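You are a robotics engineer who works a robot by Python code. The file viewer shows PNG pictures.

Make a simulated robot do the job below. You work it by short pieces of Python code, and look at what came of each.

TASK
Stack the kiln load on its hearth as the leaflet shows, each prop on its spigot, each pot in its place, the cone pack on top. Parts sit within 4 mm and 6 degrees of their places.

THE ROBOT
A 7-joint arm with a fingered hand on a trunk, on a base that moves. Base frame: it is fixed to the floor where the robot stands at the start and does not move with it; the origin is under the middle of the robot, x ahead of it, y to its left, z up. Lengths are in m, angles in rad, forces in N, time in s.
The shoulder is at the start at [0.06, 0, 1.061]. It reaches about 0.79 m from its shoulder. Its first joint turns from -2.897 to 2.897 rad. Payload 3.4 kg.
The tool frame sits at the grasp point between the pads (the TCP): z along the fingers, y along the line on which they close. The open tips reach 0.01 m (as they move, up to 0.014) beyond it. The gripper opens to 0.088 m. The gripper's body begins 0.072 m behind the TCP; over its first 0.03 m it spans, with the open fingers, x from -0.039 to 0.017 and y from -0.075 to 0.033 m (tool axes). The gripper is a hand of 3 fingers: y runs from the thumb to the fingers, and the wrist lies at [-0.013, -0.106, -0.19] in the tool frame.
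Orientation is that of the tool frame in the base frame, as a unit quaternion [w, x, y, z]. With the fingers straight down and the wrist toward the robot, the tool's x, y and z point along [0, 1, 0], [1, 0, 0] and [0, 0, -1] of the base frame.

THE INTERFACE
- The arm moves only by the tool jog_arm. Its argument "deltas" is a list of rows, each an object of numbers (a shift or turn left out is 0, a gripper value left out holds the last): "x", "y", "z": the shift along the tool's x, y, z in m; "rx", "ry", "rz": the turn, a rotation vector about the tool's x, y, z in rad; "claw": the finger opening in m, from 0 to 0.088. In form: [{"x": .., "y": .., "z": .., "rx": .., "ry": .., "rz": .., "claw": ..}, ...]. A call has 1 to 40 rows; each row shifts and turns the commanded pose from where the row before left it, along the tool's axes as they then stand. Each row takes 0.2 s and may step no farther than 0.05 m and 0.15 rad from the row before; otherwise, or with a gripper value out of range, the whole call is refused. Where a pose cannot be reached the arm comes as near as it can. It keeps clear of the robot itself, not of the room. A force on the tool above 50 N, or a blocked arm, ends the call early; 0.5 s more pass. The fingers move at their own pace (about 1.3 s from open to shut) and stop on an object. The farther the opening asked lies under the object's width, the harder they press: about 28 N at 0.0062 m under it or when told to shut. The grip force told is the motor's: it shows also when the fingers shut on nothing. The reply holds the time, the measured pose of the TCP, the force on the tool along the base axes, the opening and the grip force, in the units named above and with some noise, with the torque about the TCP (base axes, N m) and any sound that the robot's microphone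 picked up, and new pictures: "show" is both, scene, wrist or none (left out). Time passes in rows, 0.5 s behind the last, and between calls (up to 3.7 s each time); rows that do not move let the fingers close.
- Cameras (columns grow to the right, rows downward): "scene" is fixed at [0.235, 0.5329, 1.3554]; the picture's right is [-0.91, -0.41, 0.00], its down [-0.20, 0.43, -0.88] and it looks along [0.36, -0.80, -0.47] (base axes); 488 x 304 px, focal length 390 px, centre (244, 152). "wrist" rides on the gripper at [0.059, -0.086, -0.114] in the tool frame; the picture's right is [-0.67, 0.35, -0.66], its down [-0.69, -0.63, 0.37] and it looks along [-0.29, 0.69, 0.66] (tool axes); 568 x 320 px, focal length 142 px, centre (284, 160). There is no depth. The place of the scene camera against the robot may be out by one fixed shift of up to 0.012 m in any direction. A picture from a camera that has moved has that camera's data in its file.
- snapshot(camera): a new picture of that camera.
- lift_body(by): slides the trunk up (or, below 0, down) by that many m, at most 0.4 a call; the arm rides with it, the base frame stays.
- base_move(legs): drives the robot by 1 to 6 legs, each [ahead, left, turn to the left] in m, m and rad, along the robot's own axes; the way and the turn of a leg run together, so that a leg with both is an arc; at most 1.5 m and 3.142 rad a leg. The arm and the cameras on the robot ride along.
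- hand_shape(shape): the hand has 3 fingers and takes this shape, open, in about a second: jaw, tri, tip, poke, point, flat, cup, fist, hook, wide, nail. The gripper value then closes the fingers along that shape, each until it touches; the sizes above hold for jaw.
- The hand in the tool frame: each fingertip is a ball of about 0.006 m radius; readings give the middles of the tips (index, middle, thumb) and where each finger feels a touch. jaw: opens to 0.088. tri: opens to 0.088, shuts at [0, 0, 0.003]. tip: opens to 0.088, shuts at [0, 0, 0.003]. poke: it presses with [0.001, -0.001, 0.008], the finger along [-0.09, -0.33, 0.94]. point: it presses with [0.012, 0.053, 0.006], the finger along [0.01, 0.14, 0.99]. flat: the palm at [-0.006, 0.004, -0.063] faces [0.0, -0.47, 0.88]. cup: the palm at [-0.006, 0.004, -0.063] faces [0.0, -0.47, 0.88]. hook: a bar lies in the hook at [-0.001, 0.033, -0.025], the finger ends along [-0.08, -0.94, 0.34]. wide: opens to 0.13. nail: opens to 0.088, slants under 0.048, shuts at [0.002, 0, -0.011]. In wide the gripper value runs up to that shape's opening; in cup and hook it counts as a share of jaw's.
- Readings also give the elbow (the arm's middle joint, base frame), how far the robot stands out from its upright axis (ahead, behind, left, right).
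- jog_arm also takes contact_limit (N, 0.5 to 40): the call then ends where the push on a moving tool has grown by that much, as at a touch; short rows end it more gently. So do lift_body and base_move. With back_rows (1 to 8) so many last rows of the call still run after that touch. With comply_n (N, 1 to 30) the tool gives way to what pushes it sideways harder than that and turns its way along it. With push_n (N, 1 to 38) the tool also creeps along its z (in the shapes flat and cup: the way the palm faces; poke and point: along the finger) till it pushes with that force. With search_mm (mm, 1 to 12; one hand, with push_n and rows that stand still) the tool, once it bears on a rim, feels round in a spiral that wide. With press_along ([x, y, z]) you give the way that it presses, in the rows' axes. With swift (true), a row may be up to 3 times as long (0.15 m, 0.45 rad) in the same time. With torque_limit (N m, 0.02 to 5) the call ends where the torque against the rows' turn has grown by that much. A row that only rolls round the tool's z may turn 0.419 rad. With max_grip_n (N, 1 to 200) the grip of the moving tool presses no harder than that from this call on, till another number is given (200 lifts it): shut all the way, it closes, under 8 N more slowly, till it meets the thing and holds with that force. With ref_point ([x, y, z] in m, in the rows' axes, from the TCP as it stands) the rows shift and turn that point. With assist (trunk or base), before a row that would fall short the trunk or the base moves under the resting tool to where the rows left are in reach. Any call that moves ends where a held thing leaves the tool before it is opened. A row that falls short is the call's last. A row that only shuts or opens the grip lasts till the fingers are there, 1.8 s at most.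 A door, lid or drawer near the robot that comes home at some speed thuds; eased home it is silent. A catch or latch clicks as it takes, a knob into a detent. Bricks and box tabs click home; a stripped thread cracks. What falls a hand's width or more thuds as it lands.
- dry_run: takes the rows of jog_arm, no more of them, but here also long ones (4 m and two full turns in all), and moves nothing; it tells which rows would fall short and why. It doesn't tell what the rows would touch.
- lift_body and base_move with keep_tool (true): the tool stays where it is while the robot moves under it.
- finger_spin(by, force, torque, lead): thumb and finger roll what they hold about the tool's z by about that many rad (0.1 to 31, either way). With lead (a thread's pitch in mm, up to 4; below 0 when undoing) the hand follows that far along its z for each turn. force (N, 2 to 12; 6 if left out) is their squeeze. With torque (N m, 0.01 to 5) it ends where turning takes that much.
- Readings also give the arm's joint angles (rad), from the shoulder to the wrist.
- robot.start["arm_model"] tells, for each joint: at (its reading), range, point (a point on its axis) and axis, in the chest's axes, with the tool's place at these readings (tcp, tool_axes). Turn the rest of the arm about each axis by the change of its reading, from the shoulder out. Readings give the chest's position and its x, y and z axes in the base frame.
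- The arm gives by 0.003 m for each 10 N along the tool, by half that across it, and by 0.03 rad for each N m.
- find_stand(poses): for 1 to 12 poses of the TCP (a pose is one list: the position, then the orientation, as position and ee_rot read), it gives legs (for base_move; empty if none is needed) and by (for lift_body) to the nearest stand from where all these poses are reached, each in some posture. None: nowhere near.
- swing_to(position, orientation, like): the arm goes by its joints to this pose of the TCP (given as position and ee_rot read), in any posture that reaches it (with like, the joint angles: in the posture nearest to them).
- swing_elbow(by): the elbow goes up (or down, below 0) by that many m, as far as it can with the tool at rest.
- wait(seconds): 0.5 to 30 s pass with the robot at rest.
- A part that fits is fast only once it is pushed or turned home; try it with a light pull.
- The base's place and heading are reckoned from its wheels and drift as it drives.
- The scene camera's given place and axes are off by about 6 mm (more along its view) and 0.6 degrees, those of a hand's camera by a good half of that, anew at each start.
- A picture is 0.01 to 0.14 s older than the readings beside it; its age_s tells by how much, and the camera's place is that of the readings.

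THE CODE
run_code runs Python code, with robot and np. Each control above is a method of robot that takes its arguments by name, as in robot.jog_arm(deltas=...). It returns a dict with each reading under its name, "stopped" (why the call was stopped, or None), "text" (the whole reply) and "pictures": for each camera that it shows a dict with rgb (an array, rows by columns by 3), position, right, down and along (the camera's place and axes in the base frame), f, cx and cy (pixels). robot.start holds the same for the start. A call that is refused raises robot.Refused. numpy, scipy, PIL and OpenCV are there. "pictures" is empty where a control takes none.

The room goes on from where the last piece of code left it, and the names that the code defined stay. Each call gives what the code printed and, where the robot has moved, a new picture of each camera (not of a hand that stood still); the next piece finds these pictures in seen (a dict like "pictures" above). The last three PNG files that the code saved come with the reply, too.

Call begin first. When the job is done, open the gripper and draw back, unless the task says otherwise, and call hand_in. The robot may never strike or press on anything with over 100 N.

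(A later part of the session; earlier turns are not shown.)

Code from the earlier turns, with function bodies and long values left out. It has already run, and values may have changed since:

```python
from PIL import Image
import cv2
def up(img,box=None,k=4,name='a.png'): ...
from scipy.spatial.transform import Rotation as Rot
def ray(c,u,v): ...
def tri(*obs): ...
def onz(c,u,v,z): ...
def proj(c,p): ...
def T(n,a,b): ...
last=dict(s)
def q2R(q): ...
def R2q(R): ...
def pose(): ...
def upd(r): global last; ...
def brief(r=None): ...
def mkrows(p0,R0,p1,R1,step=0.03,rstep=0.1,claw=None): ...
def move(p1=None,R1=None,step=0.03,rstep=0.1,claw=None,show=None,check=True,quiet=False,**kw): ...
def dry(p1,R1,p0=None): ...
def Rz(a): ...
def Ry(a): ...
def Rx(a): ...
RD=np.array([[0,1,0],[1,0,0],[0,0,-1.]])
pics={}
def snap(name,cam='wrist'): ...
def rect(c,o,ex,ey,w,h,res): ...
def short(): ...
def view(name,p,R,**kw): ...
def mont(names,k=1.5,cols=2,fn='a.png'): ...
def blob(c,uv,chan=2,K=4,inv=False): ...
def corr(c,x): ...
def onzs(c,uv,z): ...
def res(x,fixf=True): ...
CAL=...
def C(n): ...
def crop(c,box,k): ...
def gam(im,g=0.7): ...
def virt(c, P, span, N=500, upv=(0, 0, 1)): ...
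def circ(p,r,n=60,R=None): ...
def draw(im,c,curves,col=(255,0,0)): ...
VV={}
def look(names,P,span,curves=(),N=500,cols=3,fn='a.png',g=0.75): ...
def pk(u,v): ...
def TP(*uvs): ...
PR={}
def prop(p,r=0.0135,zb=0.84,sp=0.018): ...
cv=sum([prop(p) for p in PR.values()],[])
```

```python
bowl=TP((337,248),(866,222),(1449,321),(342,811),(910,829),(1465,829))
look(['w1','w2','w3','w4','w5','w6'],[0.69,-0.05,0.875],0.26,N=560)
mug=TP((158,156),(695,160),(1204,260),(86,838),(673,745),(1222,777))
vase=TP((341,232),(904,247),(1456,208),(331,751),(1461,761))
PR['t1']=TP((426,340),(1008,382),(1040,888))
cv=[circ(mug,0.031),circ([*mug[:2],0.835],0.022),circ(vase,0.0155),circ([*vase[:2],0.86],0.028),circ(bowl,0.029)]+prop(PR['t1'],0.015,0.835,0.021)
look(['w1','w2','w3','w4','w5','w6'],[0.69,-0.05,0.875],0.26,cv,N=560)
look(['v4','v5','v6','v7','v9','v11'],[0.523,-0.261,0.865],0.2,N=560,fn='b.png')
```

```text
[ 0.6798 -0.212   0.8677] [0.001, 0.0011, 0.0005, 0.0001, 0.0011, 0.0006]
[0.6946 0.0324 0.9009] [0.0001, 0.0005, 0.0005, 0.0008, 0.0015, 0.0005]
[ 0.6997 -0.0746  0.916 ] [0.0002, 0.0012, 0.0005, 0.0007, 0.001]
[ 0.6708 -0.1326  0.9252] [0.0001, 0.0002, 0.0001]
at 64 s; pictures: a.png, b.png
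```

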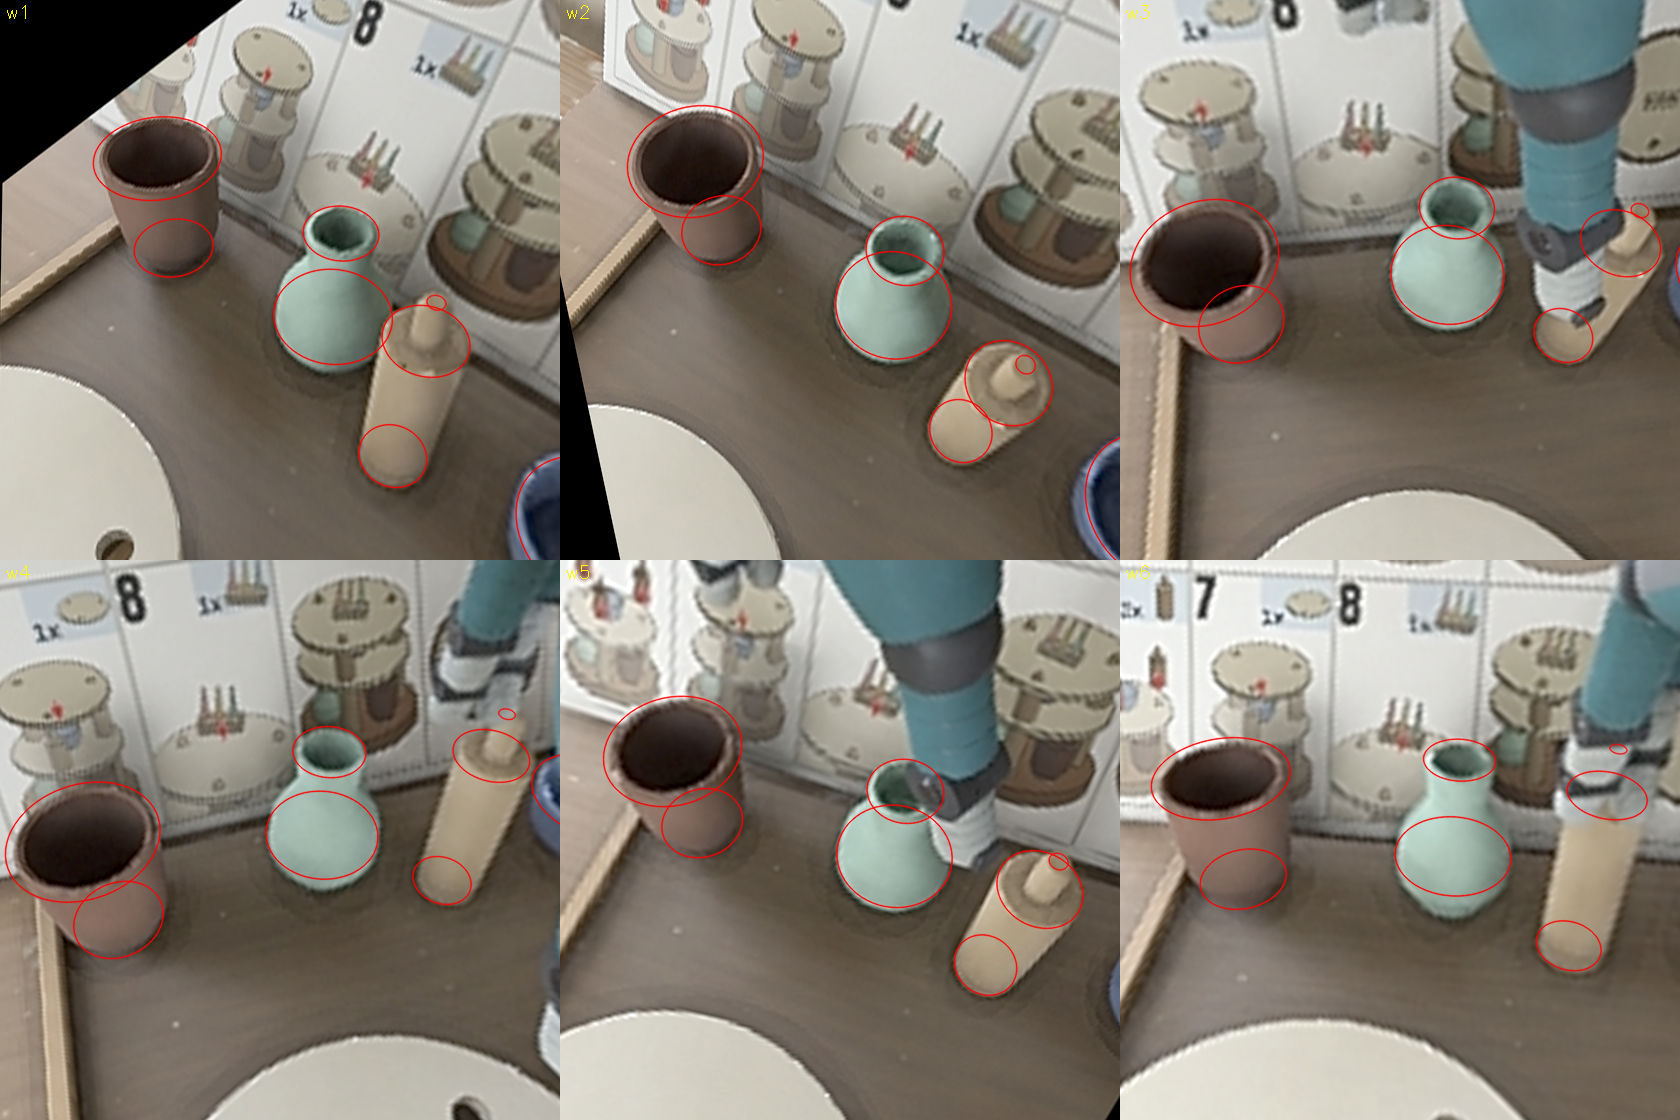

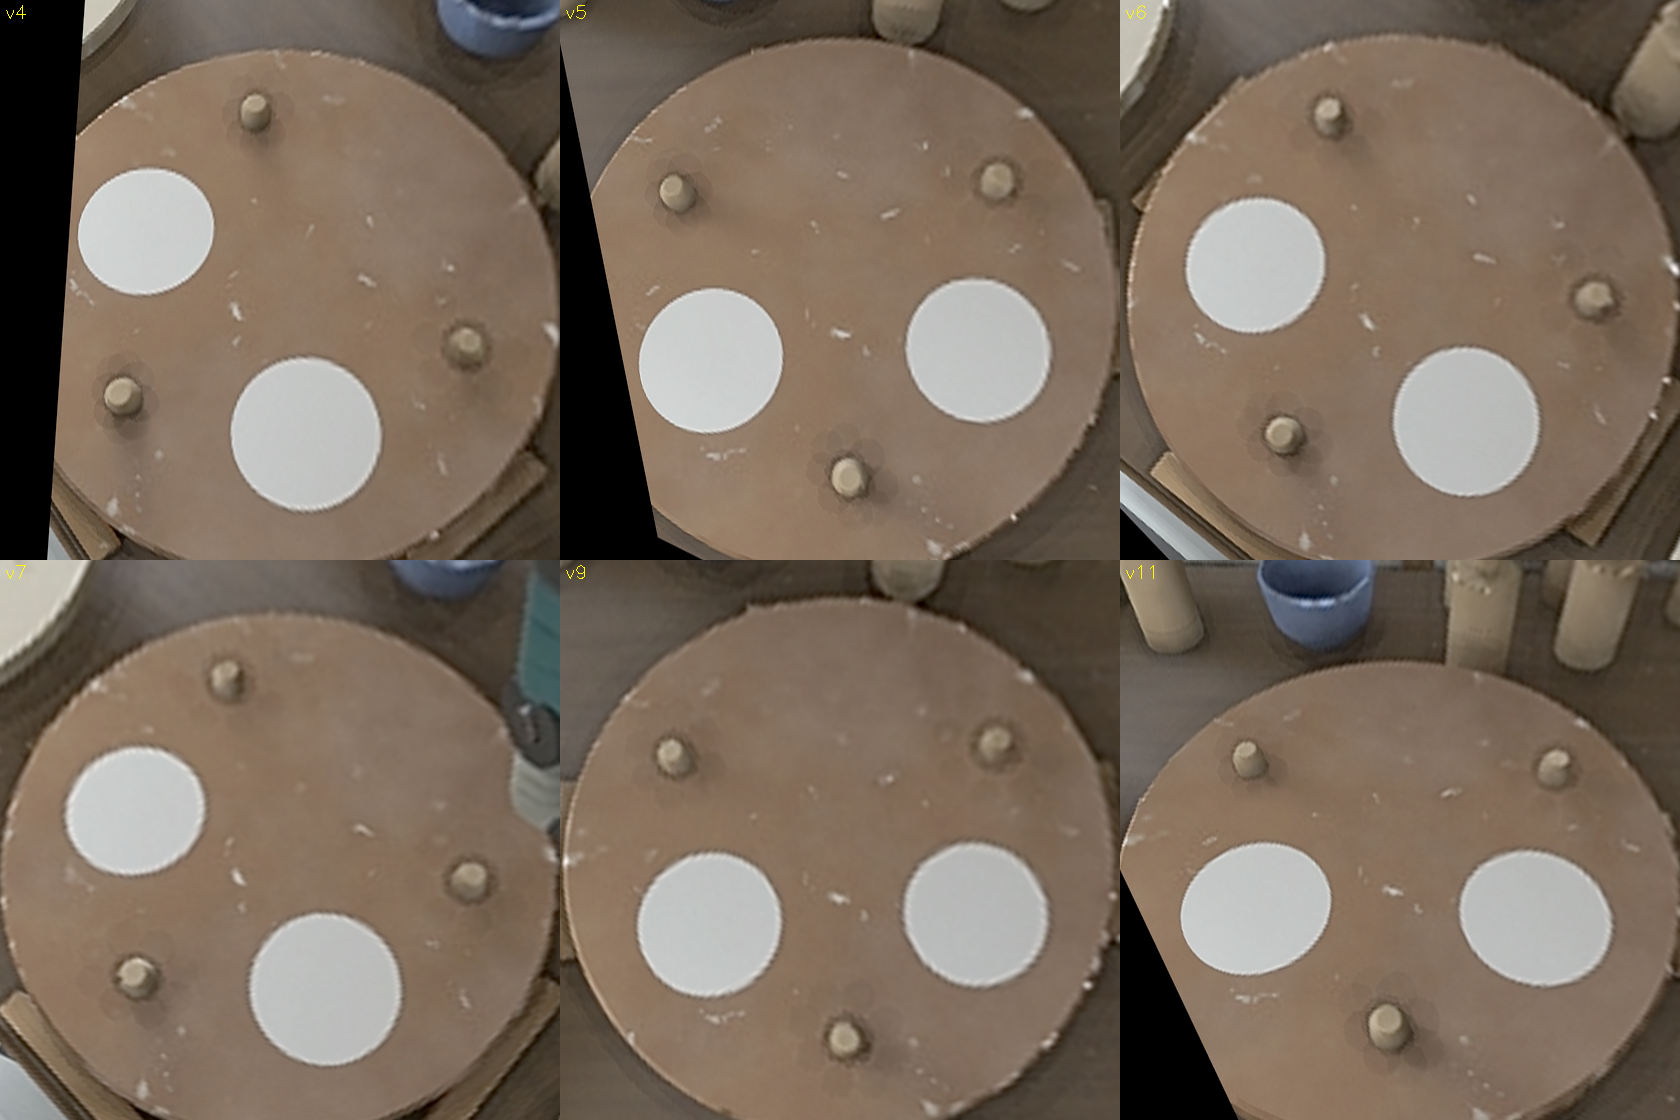

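```python
SP=[TP((254,105),(675,186),(1328,110),(226,672),(672,751),(1246,750)),
TP((467,343),(998,175),(1597,296),(471,880),(996,739),(1556,760)),
TP((120,394),(849,476),(1281,433),(134,973),(845,1037),(1387,1018))]
HC=np.mean(SP,0);print(HC,[(np.linalg.norm((p-HC)[:2]).round(4),np.degrees(np.arctan2(*(p-HC)[1::-1])).round(1)) for p in SP])
look(['p0','v8','v12','w6','w1','v6'],[0.508,-0.043,0.868],0.21,N=560)
look(['p0','v9','v10','v3','v4','v12'],[0.513,-0.478,0.868],0.21,N=560,fn='b.png')
look(['v1','v2','v3','v10','v6','v8'],[0.665,-0.525,0.855],0.11,N=560,fn='c.png')
```

```text
[ 0.5556 -0.202   0.8735] [0.0002, 0.0015, 0.0008, 0.0011, 0.0008, 0.0009]
[ 0.5585 -0.3189  0.8704] [0.0001, 0.001, 0.0008, 0.0016, 0.0008, 0.0007]
[ 0.4558 -0.2615  0.8708] [0.0005, 0.001, 0.0009, 0.001, 0.0007, 0.0009]
[ 0.5233 -0.2608  0.8716] [(np.float64(0.0671), np.float64(61.2)), (np.float64(0.0679), np.float64(-58.8)), (np.float64(0.0675), np.float64(-179.4))]
at 64 s; pictures: a.png, b.png, c.png
```

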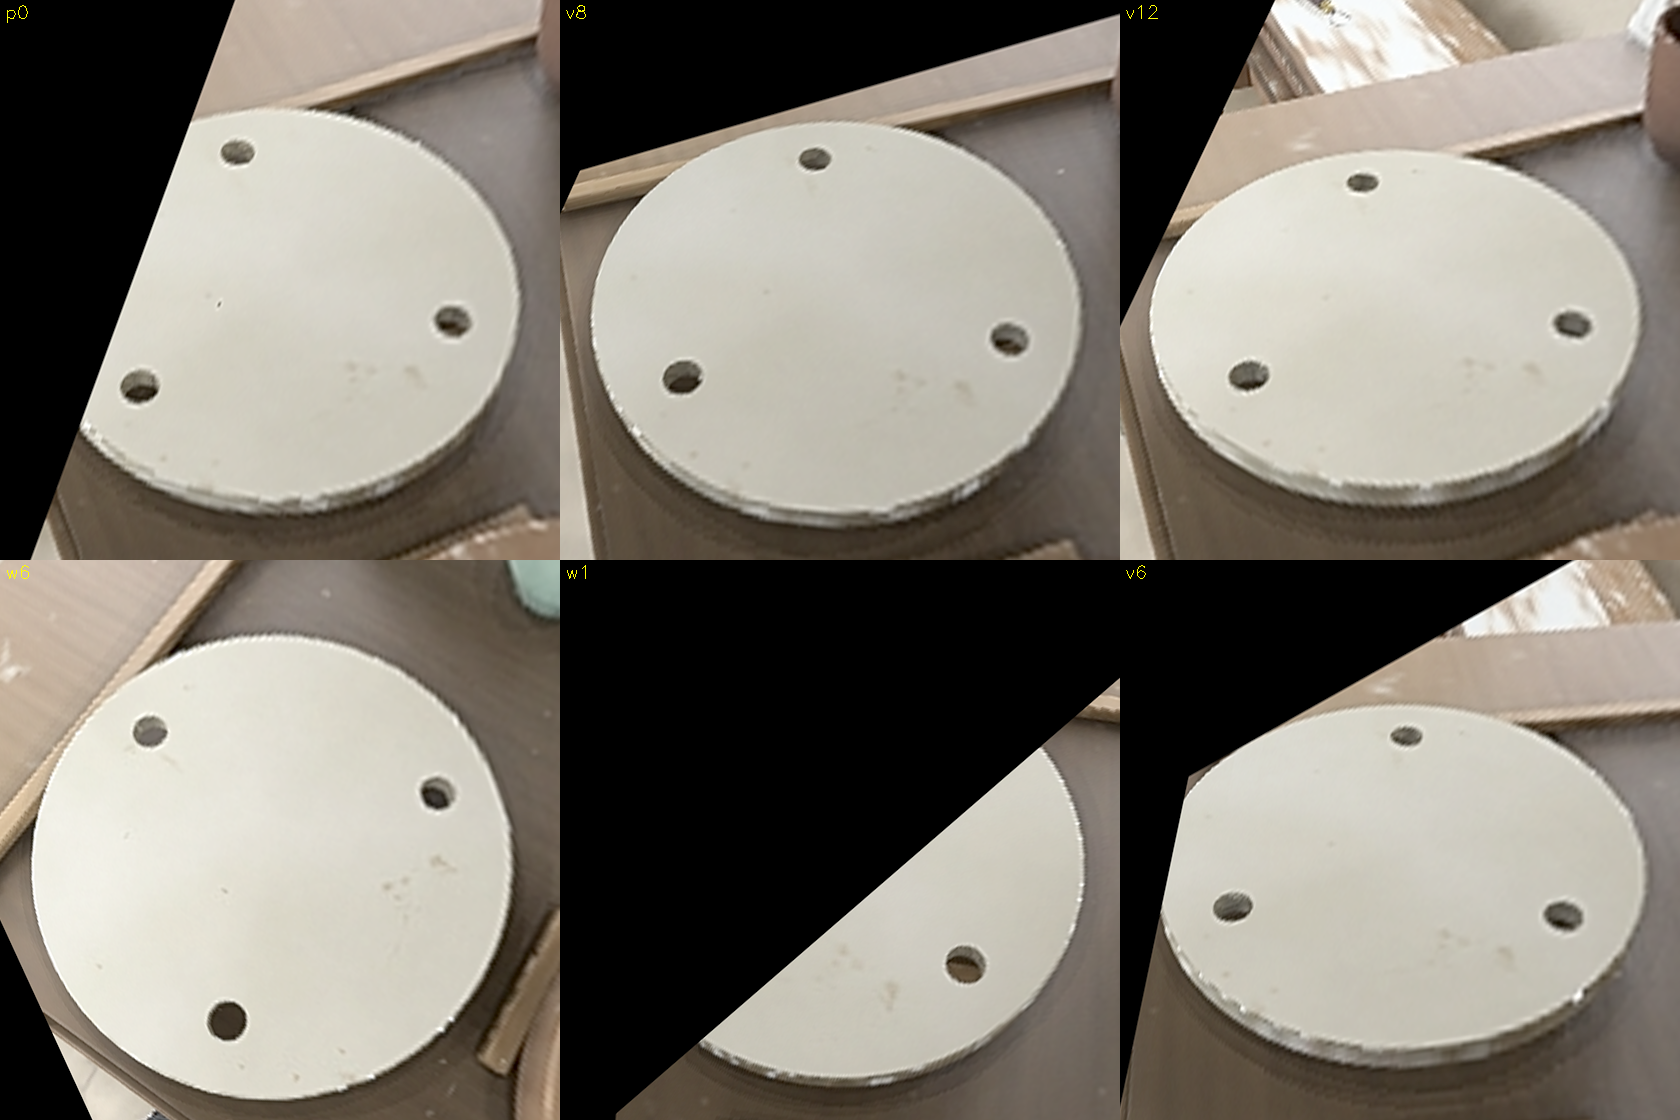

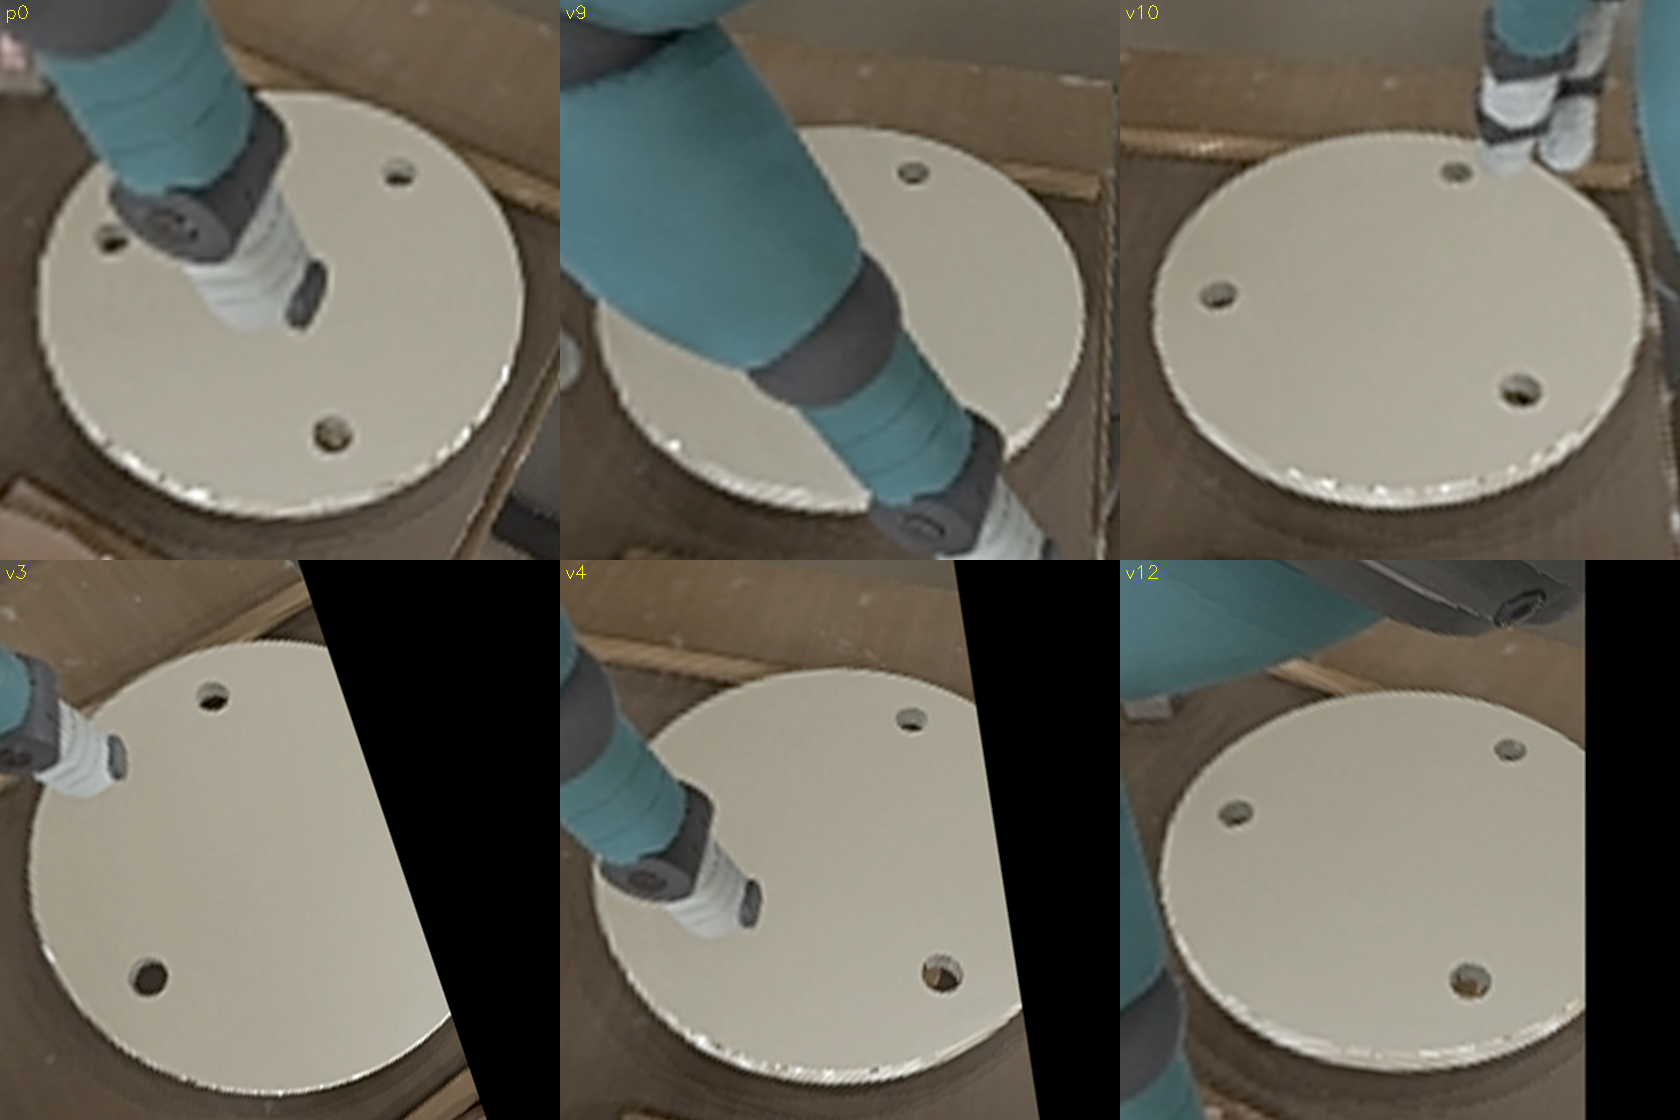

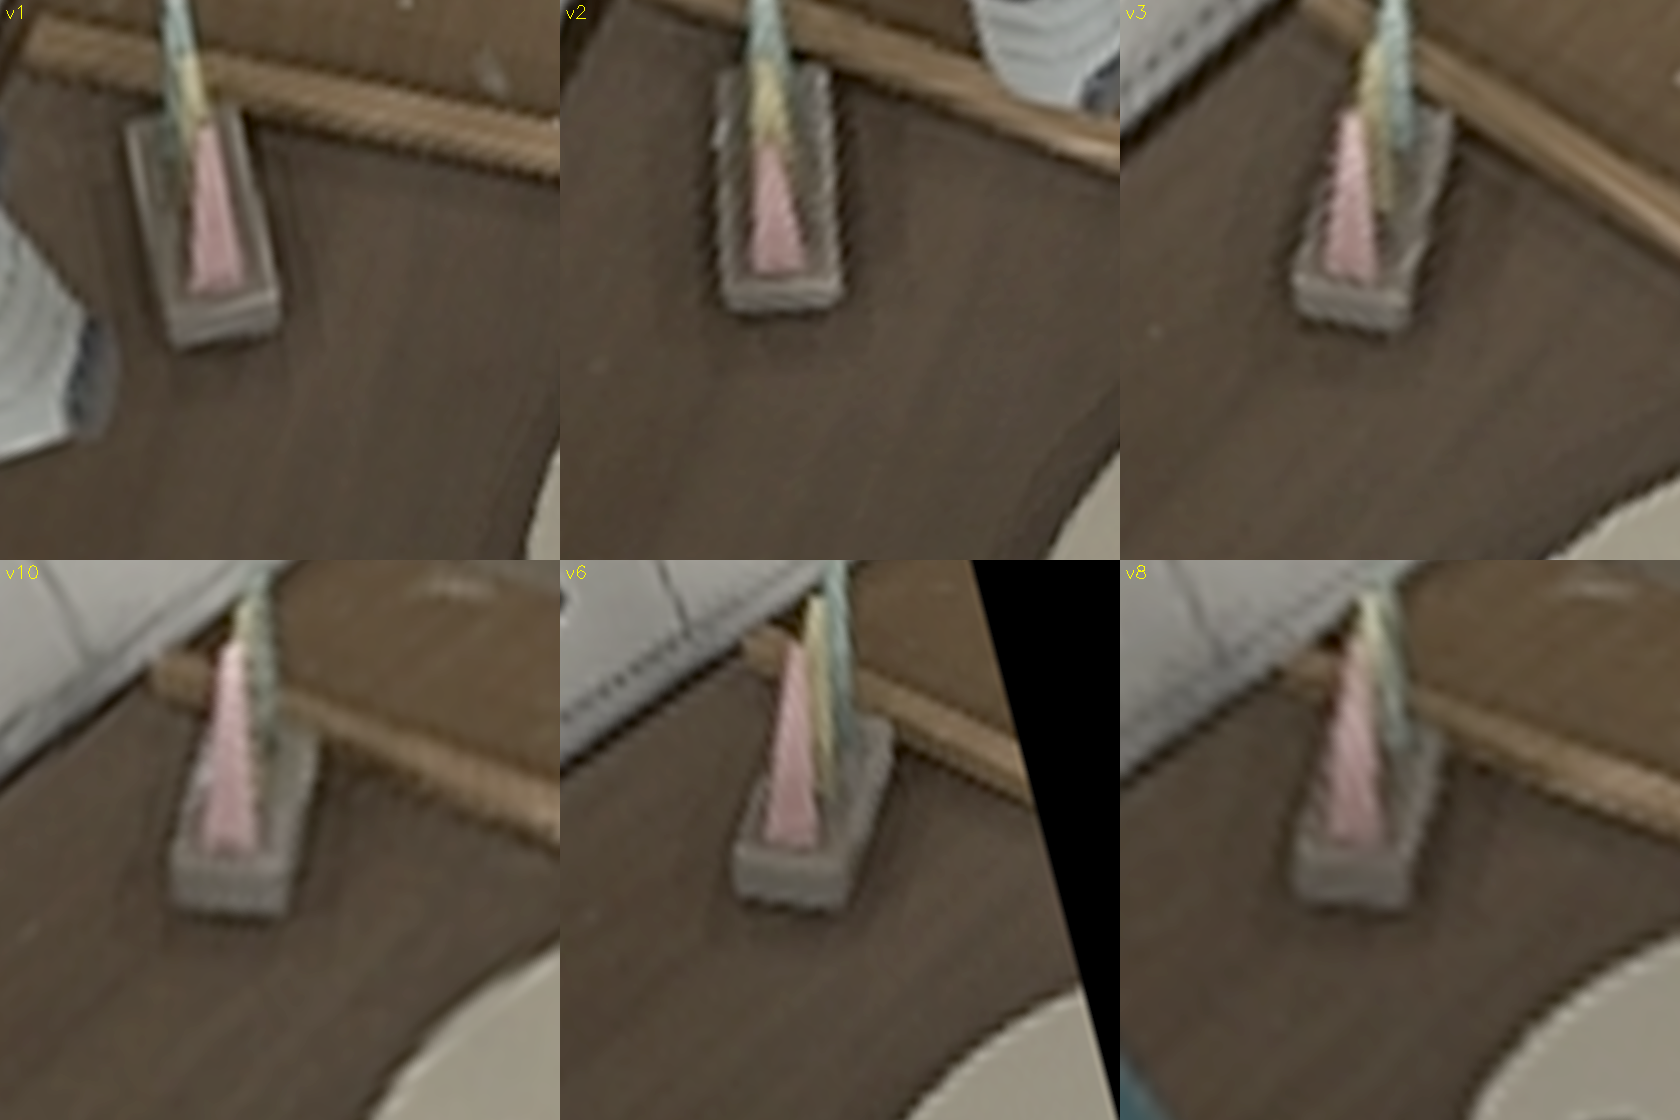

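```python
CP=[TP((167,318),(725,283),(1297,279),(172,866),(734,864)),TP((277,297),(840,279),(1410,290),(290,869),(850,870)),TP((240,108),(827,68),(1451,115),(318,738),(892,727))]
print('tip',TP((206,125),(768,147),(1352,112),(234,642),(793,642)))
look(['p0','v8','v12','w6','w1','v6'],[0.508,-0.043,0.868],0.21,N=560)
HA=[TP((237,152),(814,159),(1362,182),(150,731),(1406,735)),TP((452,321),(1009,339),(1572,324),(438,793),(966,963),(1563,915)),TP((139,385),(683,377),(1249,375),(227,1020),(1232,906))]
look(['p0','v9','v10','v3','v4','v12'],[0.513,-0.478,0.868],0.21,N=560)
HB=[TP((112,238),(1218,294),(212,696),(1235,813)),TP((398,172),(913,173),(1456,171),(911,719),(1509,749)),TP((333,434),(1520,389),(148,976),(942,973),(1470,980))]
def polar(H):
    c=np.mean(H,0);print(c,[(float(np.linalg.norm((p-c)[:2]).round(4)),float(np.degrees(np.arctan2(*(p-c)[1::-1])).round(1))) for p in H]);return c
CA=polar(HA);CB=polar(HB)
look(['p0','v8','v12','w6','w1','v6'],[0.508,-0.043,0.868],0.21,[circ(CA,0.09),circ(CA-[0,0,0.008],0.09)]+[circ(h,0.007) for h in HA],N=560)
```

```text
[ 0.6875 -0.5187  0.8414] [0.0006, 0.0011, 0.0007, 0.001, 0.0008]
[ 0.6663 -0.5293  0.8436] [0.0012, 0.0005, 0.0005, 0.0009, 0.0004]
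[ 0.6879 -0.5715  0.8441] [0.001, 0.0012, 0.0012, 0.0009, 0.0004]
[ 0.6802 -0.53    0.8926] [0.0005, 0.0008, 0.001, 0.001, 0.0004]
tip [ 0.6802 -0.53    0.8926]
[0.5184 0.0279 0.8623] [0.0007, 0.0008, 0.0004, 0.0005, 0.0009]
[ 0.5607 -0.0818  0.8622] [0.0004, 0.0006, 0.0005, 0.0009, 0.0017, 0.0008]
[ 0.4443 -0.0637  0.8626] [0.0011, 0.0007, 0.0004, 0.0005, 0.0007]
[ 0.5414 -0.4367  0.9388] [0.0086, 0.0314, 0.0596, 0.023]
[ 0.4982 -0.5473  0.8654] [0.0006, 0.0008, 0.0006, 0.001, 0.0009]
[ 0.4916 -0.4591  0.8291] [0.0206, 0.028, 0.0912, 0.0268, 0.0185]
[ 0.5078 -0.0392  0.8624] [(0.0679, 81.0), (0.0679, -38.9), (0.0681, -158.9)]
[ 0.5104 -0.481   0.8777] [(0.0541, 55.0), (0.0674, -100.4), (0.0289, 130.6)]
at 64 s; pictures: a.png
```

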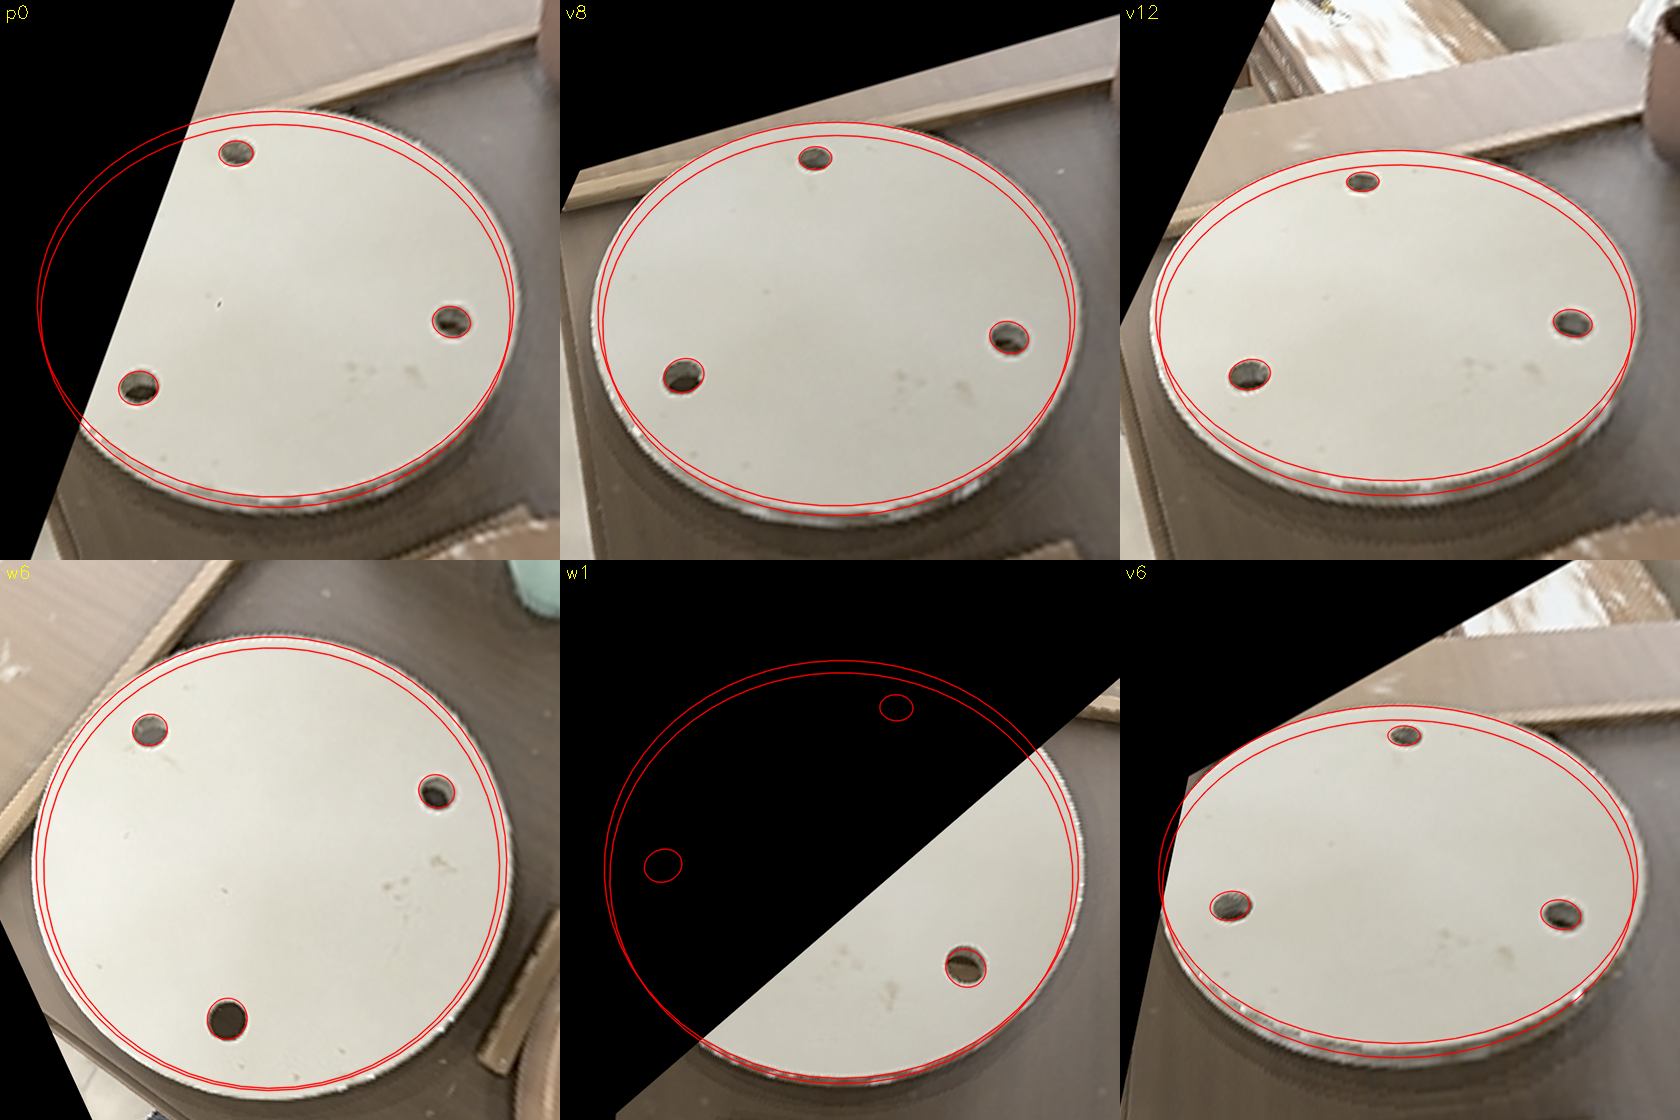

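```python
look(['p0','v9','v10','v3','v4','v12'],[0.513,-0.478,0.868],0.21,N=560,fn='/tmp/x.png')
HB=[TP((112,238),(1218,294),(1235,813)),TP((398,172),(913,173),(1456,171),(911,719),(1509,749)),TP((333,434),(1520,389),(942,973),(1470,980))];CB=polar(HB)
move([0.55,-0.15,1.18],RD)
r=upd(robot.lift_body(by=-0.08));brief()
r=upd(robot.swing_to(position=[0.56,-0.12,1.08],orientation=R2q(RD),like=[0,0.2,0,1.6,0,0.8,0]));brief();print(last['joint angles'],last['elbow'])
L=[]
for i in range(8):
    r=upd(robot.wait(seconds=0.5));L.append(list(r['position'])+list(r['ee_rot'])+list(r['wrist_force'])+list(r['chest position']))
L=np.array(L);print(L,L.std(0))
```

```text
[ 0.5791 -0.4635  0.8652] [0.0007, 0.0007, 0.0009]
[ 0.4982 -0.5473  0.8654] [0.0006, 0.0008, 0.0006, 0.001, 0.0009]
[ 0.4661 -0.4358  0.8641] [0.0006, 0.0006, 0.0006, 0.0009]
[ 0.5144 -0.4822  0.8649] [(0.0673, 16.2), (0.0671, -104.1), (0.067, 136.2)]
t 65.6 p [ 0.5483 -0.149   1.1801] F [-0.4, 0.4, -0.1] T [-0.01, -0.01, 0.02] w 0.0878 gf 0.1 stop None
t 67.1 p [ 0.5487 -0.1503  1.1005] F [-0.3, 0.1, 0.6] T [0.01, -0.01, -0.02] w 0.0878 gf 0.0 stop None
t 70.8 p [ 0.5596 -0.1196  1.0798] F [-0.7, -0.5, 0.5] T [0.03, -0.01, -0.02] w 0.0879 gf 0.1 stop None
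[-0.143, 0.058, 0.038, 1.524, -0.133, 0.929, 0.218] [0.1479, -0.1883, 1.2393]
[[ 0.5597 -0.1196  1.0798  0.      0.706   0.708  -0.001   0.3    -0.7     0.3     0.0401 -0.1967  0.9804]
 [ 0.5597 -0.1196  1.0799  0.      0.706   0.708  -0.001   0.6    -0.1     0.      0.0401 -0.1967  0.9804]
 [ 0.5597 -0.1196  1.0799  0.      0.706   0.708  -0.001   1.      1.1     0.8     0.0401 -0.1967  0.9804]
 [ 0.5597 -0.1196  1.0798  0.      0.706   0.708  -0.001   0.6    -0.3    -0.4     0.04   -0.1967  0.9804]
 [ 0.5597 -0.1196  1.0798  0.      0.706   0.708  -0.001   0.6    -0.5     0.4     0.0401 -0.1967  0.9804]
 [ 0.5597 -0.1196  1.0798  0.      0.706   0.708  -0.001   0.4    -0.9    -0.3     0.04   -0.1967  0.9804]
 [ 0.5597 -0.1196  1.0798  0.      0.706   0.708  -0.001   0.3     0.3     0.4     0.0401 -0.1967  0.9804]
 [ 0.5597 -0.1196  1.0798  0.      0.706   0.708  -0.001   0.3    -0.8     0.6     0.0401 -0.1967  0.9804]] [0.     0.     0.     0.     0.     0.     0.     0.226  0.6264 0.3961 0.     0.     0.    ]
at 75 s; pictures: scene, wrist, x.png
```

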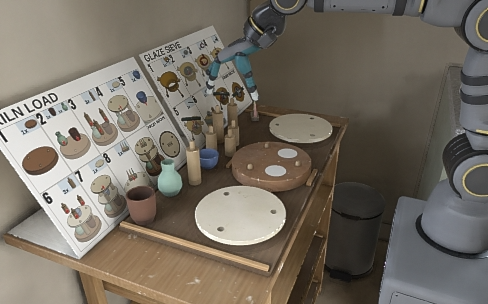

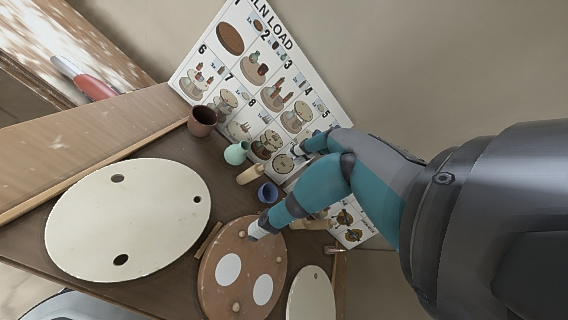

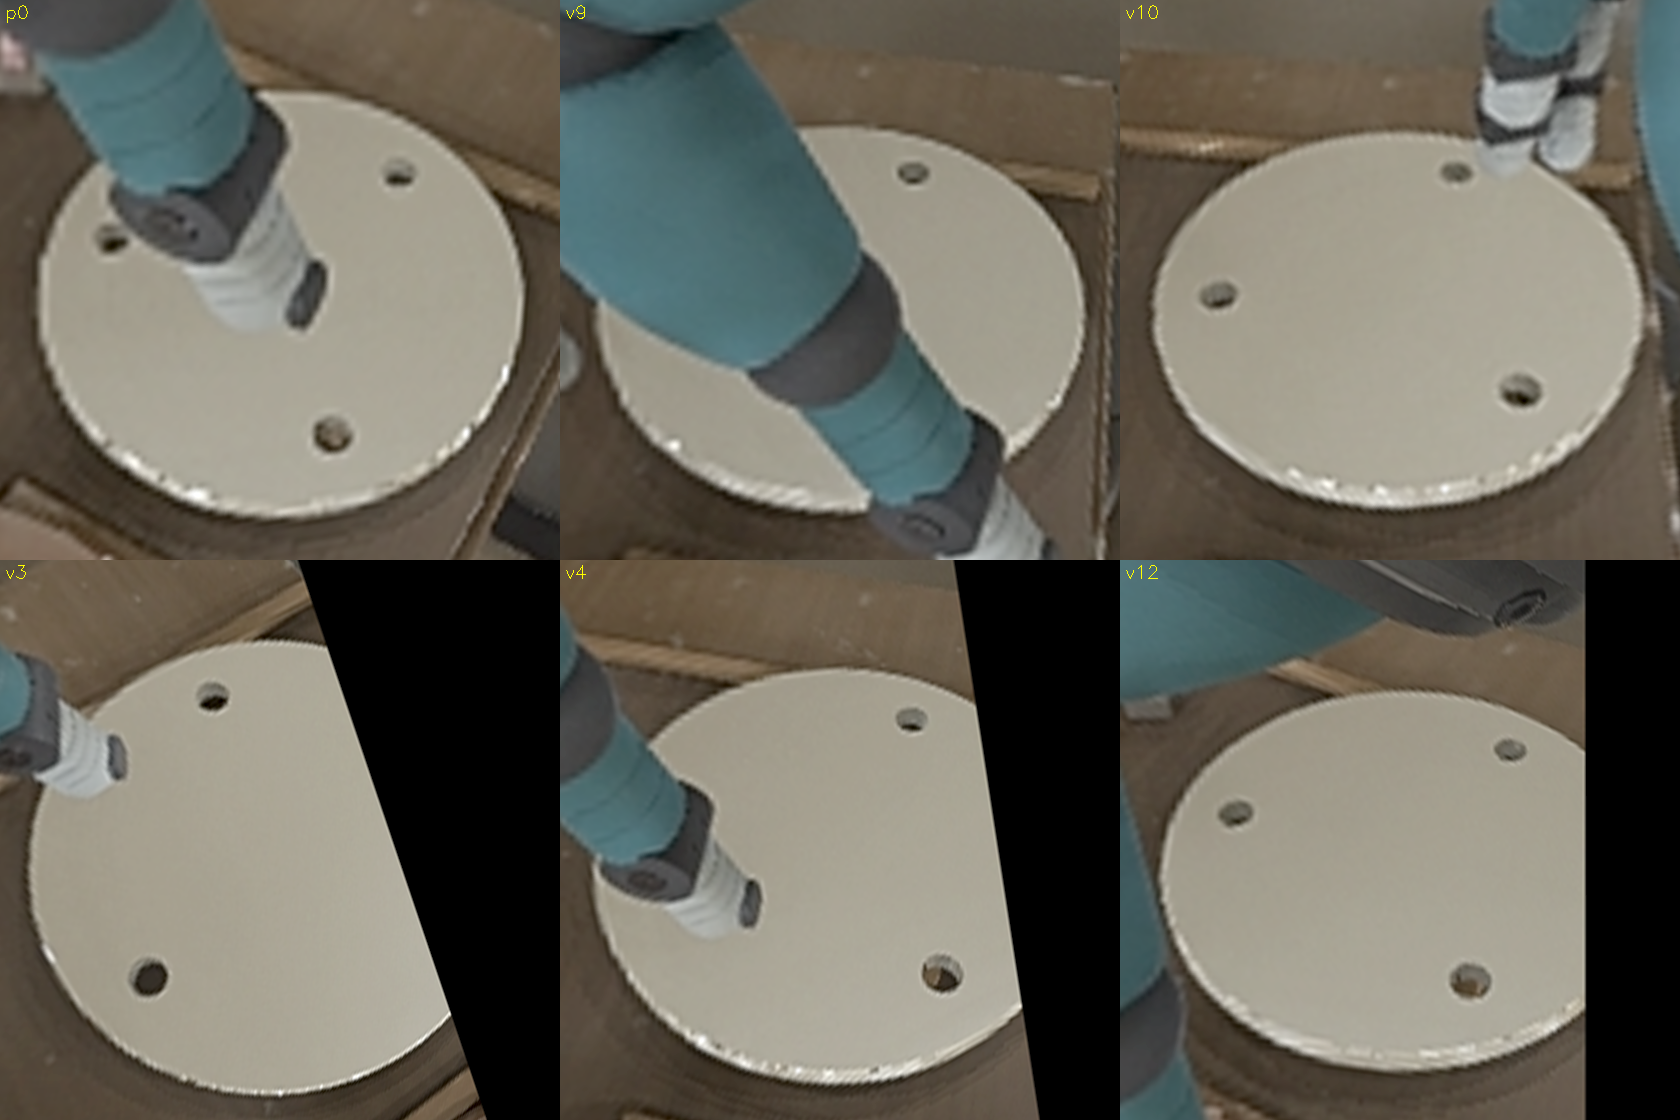

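```python
def fine(p,R=None,tol=0.0005,n=3,**kw):
    p=np.array(p,float)
    for i in range(n):
        q,Rq=pose()
        if np.linalg.norm(q-p)<tol and (R is None or Rot.from_matrix(Rq.T@R).magnitude()<0.005): break
        move(p,R,quiet=True,**kw)
def go(p,R=None,step=0.025,rstep=0.09,**kw):
    r=move(p,R,step=step,rstep=rstep,quiet=True,**kw);sh=short()
    if r['stopped'] or any('reach' in x for x in sh):
        brief();print(sh);raise RuntimeError('stopped')
    fine(p,R);brief()
    if sh: print(sh)
def fingers():
    p,R=pose();return [p+R@np.array(t) for t in last['fingertips']]
Rm=Rz(20)@RD
go([mug[0],mug[1],0.99],Rm,claw=0.08)
go([mug[0],mug[1],0.925],Rm);snap('m1');print(last['joint angles'])
look(['m1'],[mug[0],mug[1],0.89],0.16,[circ(mug,0.0285),circ([*mug[:2],0.835],0.02)],N=700,cols=1)
```

```text
t 79.0 p [0.695  0.0323 0.9895] F [-0.2, -0.5, 0.2] T [-0.02, -0.04, -0.02] w 0.0814 gf 0.1 stop None
t 82.2 p [0.6952 0.0335 0.9266] F [-0.6, 0.3, -0.1] T [0.04, 0.04, 0.03] w 0.0814 gf 0.1 stop None
[-0.281, 0.853, 0.147, 0.869, -0.147, 0.777, 0.058]
at 82 s; pictures: scene, wrist, a.png
```

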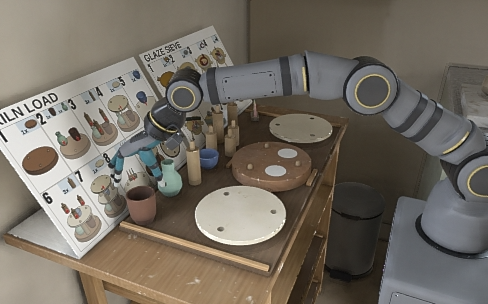

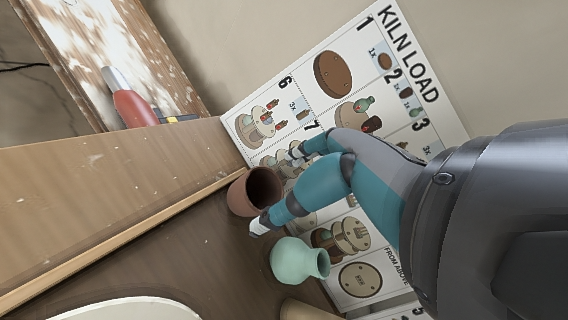

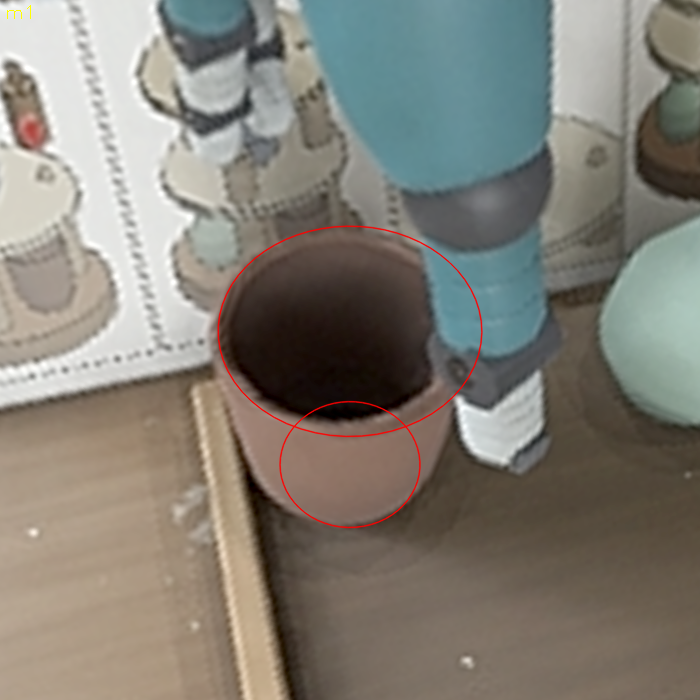

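```python
def grip(w,n=None,extra=1):
    a=dict(deltas=[dict(claw=float(w))]+[dict(claw=float(w))]*extra)
    if n: a['max_grip_n']=n
    r=upd(robot.jog_arm(**a));brief();print([l for l in r['text'].split('\n') if any(k in l for k in('touch','fingertips','sound','feel','heard'))]);return r
r=move([0.6947,0.0343,0.886],Rm,step=0.01,contact_limit=5)
r=grip(0.0,10,3)
print(r['text'])
snap('m2');look(['m2'],[mug[0],mug[1],0.89],0.16,[circ(mug,0.0285),circ([*mug[:2],0.835],0.02)],N=700,cols=1)
```

```text
t 84.3 p [0.695  0.0328 0.8856] F [0.2, -0.5, 1.2] T [0.02, 0.03, -0.01] w 0.0814 gf 0.0 stop None
t 86.7 p [0.695  0.0329 0.8853] F [-0.1, -0.1, 0.4] T [0.02, 0.0, -0.02] w 0.0547 gf 10.0 stop None
['fingertips: [[0.0048, 0.0369, 0.0056], [-0.0101, 0.0307, 0.0037], [0.0012, -0.0271, 0.0032]]', 'touch: [[0.0052, 0.03, -0.0124], [-0.0084, 0.0277, 0.0028], [0.0009, -0.0243, 0.0014]]']
t: 86.7
position: [0.695, 0.0329, 0.8853]
ee_rot: [-0.001, 0.574, 0.819, -0.002]
wrist_force: [-0.1, -0.1, 0.4]
mean force: [0.26, -0.26, 0.07]
wrist_torque: [0.02, 0.0, -0.02]
gripper_width: 0.0547
grasp_force: 10.0
shape: jaw
fingertips: [[0.0048, 0.0369, 0.0056], [-0.0101, 0.0307, 0.0037], [0.0012, -0.0271, 0.0032]]
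touch: [[0.0052, 0.03, -0.0124], [-0.0084, 0.0277, 0.0028], [0.0009, -0.0243, 0.0014]]
joint angles: [-0.281, 0.881, 0.136, 0.948, -0.152, 0.679, 0.068]
elbow: [0.3124, -0.1311, 1.1218]
joints allow a turn about the tool's z of: [0.873, -0.698]
trunk travel left (down, up): [-0.455, 0.135]
robot x, y, heading: [0.0422, -0.1986, -0.0]
stands out: [0.714, 0.257, 0.27, 0.262]
chest position: [0.0406, -0.1964, 0.9804]
chest axes: [[1.0, -0.0021, -0.0002], [0.0021, 1.0, -0.0009], [0.0002, 0.0009, 1.0]]
at 87 s; pictures: scene, wrist, a.png
```

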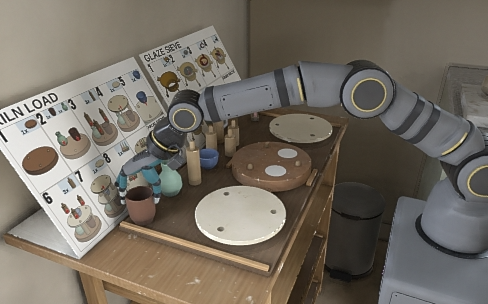

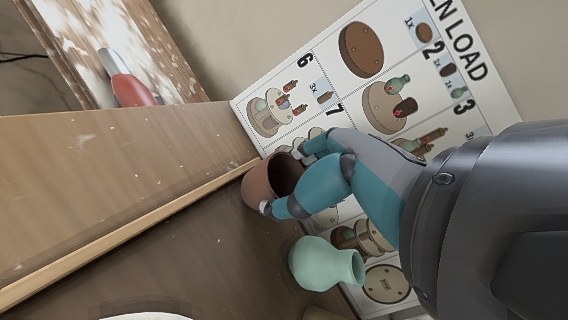

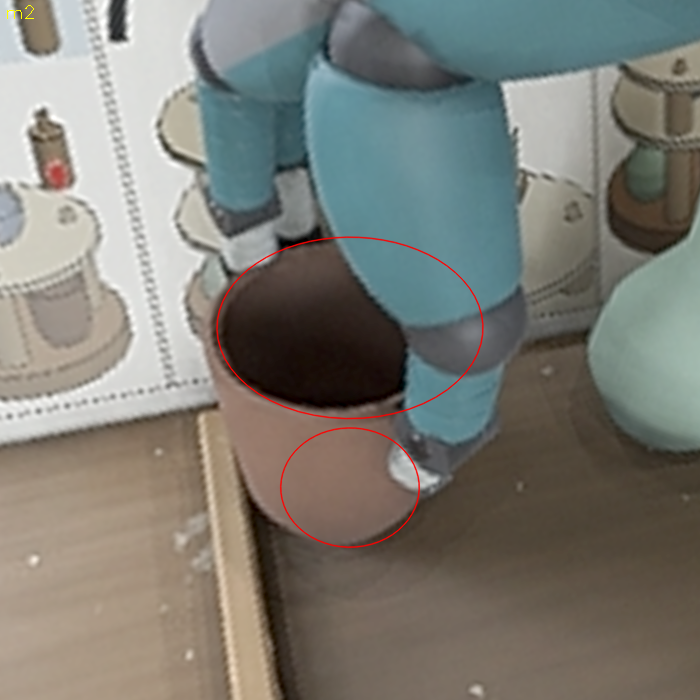

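```python
def tips(): print('tips',last.get('fingertips'),'touch',last.get('touch'))
p,R=pose()
move(p+[0,0,0.03],step=0.008);tips()
move(p+[-0.02,0,0.115],step=0.015);tips()
r=upd(robot.wait(seconds=1));print(r['text'])
snap('m3');p,R=pose()
look(['m3'],p,0.16,[circ(p+[0,0,0.0155],0.0285),circ(p-[0,0,0.052],0.02)],N=700,cols=1)
c=snap('Sm3','scene');up(c['rgb'],(90,90,200,190),8,'b.png')
```

```text
t 88.2 p [0.6949 0.0328 0.9152] F [-0.1, 0.7, -1.3] T [0.0, -0.01, 0.04] w 0.0516 gf 10.2 stop None
tips [[0.0053, 0.0359, 0.0048], [-0.0103, 0.0295, 0.0036], [-0.0002, -0.0276, 0.003]] touch [[0.005, 0.0309, -0.0129], [-0.0087, 0.0275, 0.0049], [0.0, -0.0225, 0.0028]]
t 90.0 p [0.6734 0.0316 0.9995] F [0.3, 0.3, 0.2] T [0.0, -0.03, 0.02] w 0.0513 gf 9.8 stop None
tips [[0.0053, 0.0359, 0.0048], [-0.0103, 0.0295, 0.0036], [-0.0002, -0.0276, 0.003]] touch [[0.0054, 0.0308, -0.0134], [-0.0082, 0.0261, 0.0043], [0.0001, -0.0235, 0.0024]]
t: 91.0
position: [0.6733, 0.0314, 0.9995]
ee_rot: [-0.001, 0.574, 0.819, -0.002]
wrist_force: [-0.4, -0.9, -0.5]
mean force: [0.06, 0.02, -0.88]
wrist_torque: [0.0, 0.0, -0.01]
gripper_width: 0.0513
grasp_force: 9.5
shape: jaw
fingertips: [[0.0053, 0.0359, 0.0048], [-0.0103, 0.0295, 0.0036], [-0.0002, -0.0276, 0.003]]
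touch: [[0.005, 0.0305, -0.0136], [-0.0078, 0.027, 0.004], [-0.0004, -0.0233, 0.0031]]
joint angles: [-0.295, 0.754, 0.148, 0.796, -0.138, 0.958, 0.059]
elbow: [0.2929, -0.1321, 1.1466]
trunk travel left (down, up): [-0.455, 0.135]
robot x, y, heading: [0.0422, -0.1986, -0.0]
stands out: [0.692, 0.257, 0.269, 0.262]
chest position: [0.0405, -0.1964, 0.9804]
chest axes: [[1.0, -0.0021, -0.0001], [0.0021, 1.0, -0.0009], [0.0001, 0.0009, 1.0]]
at 91 s; pictures: scene, wrist, a.png, b.png
```

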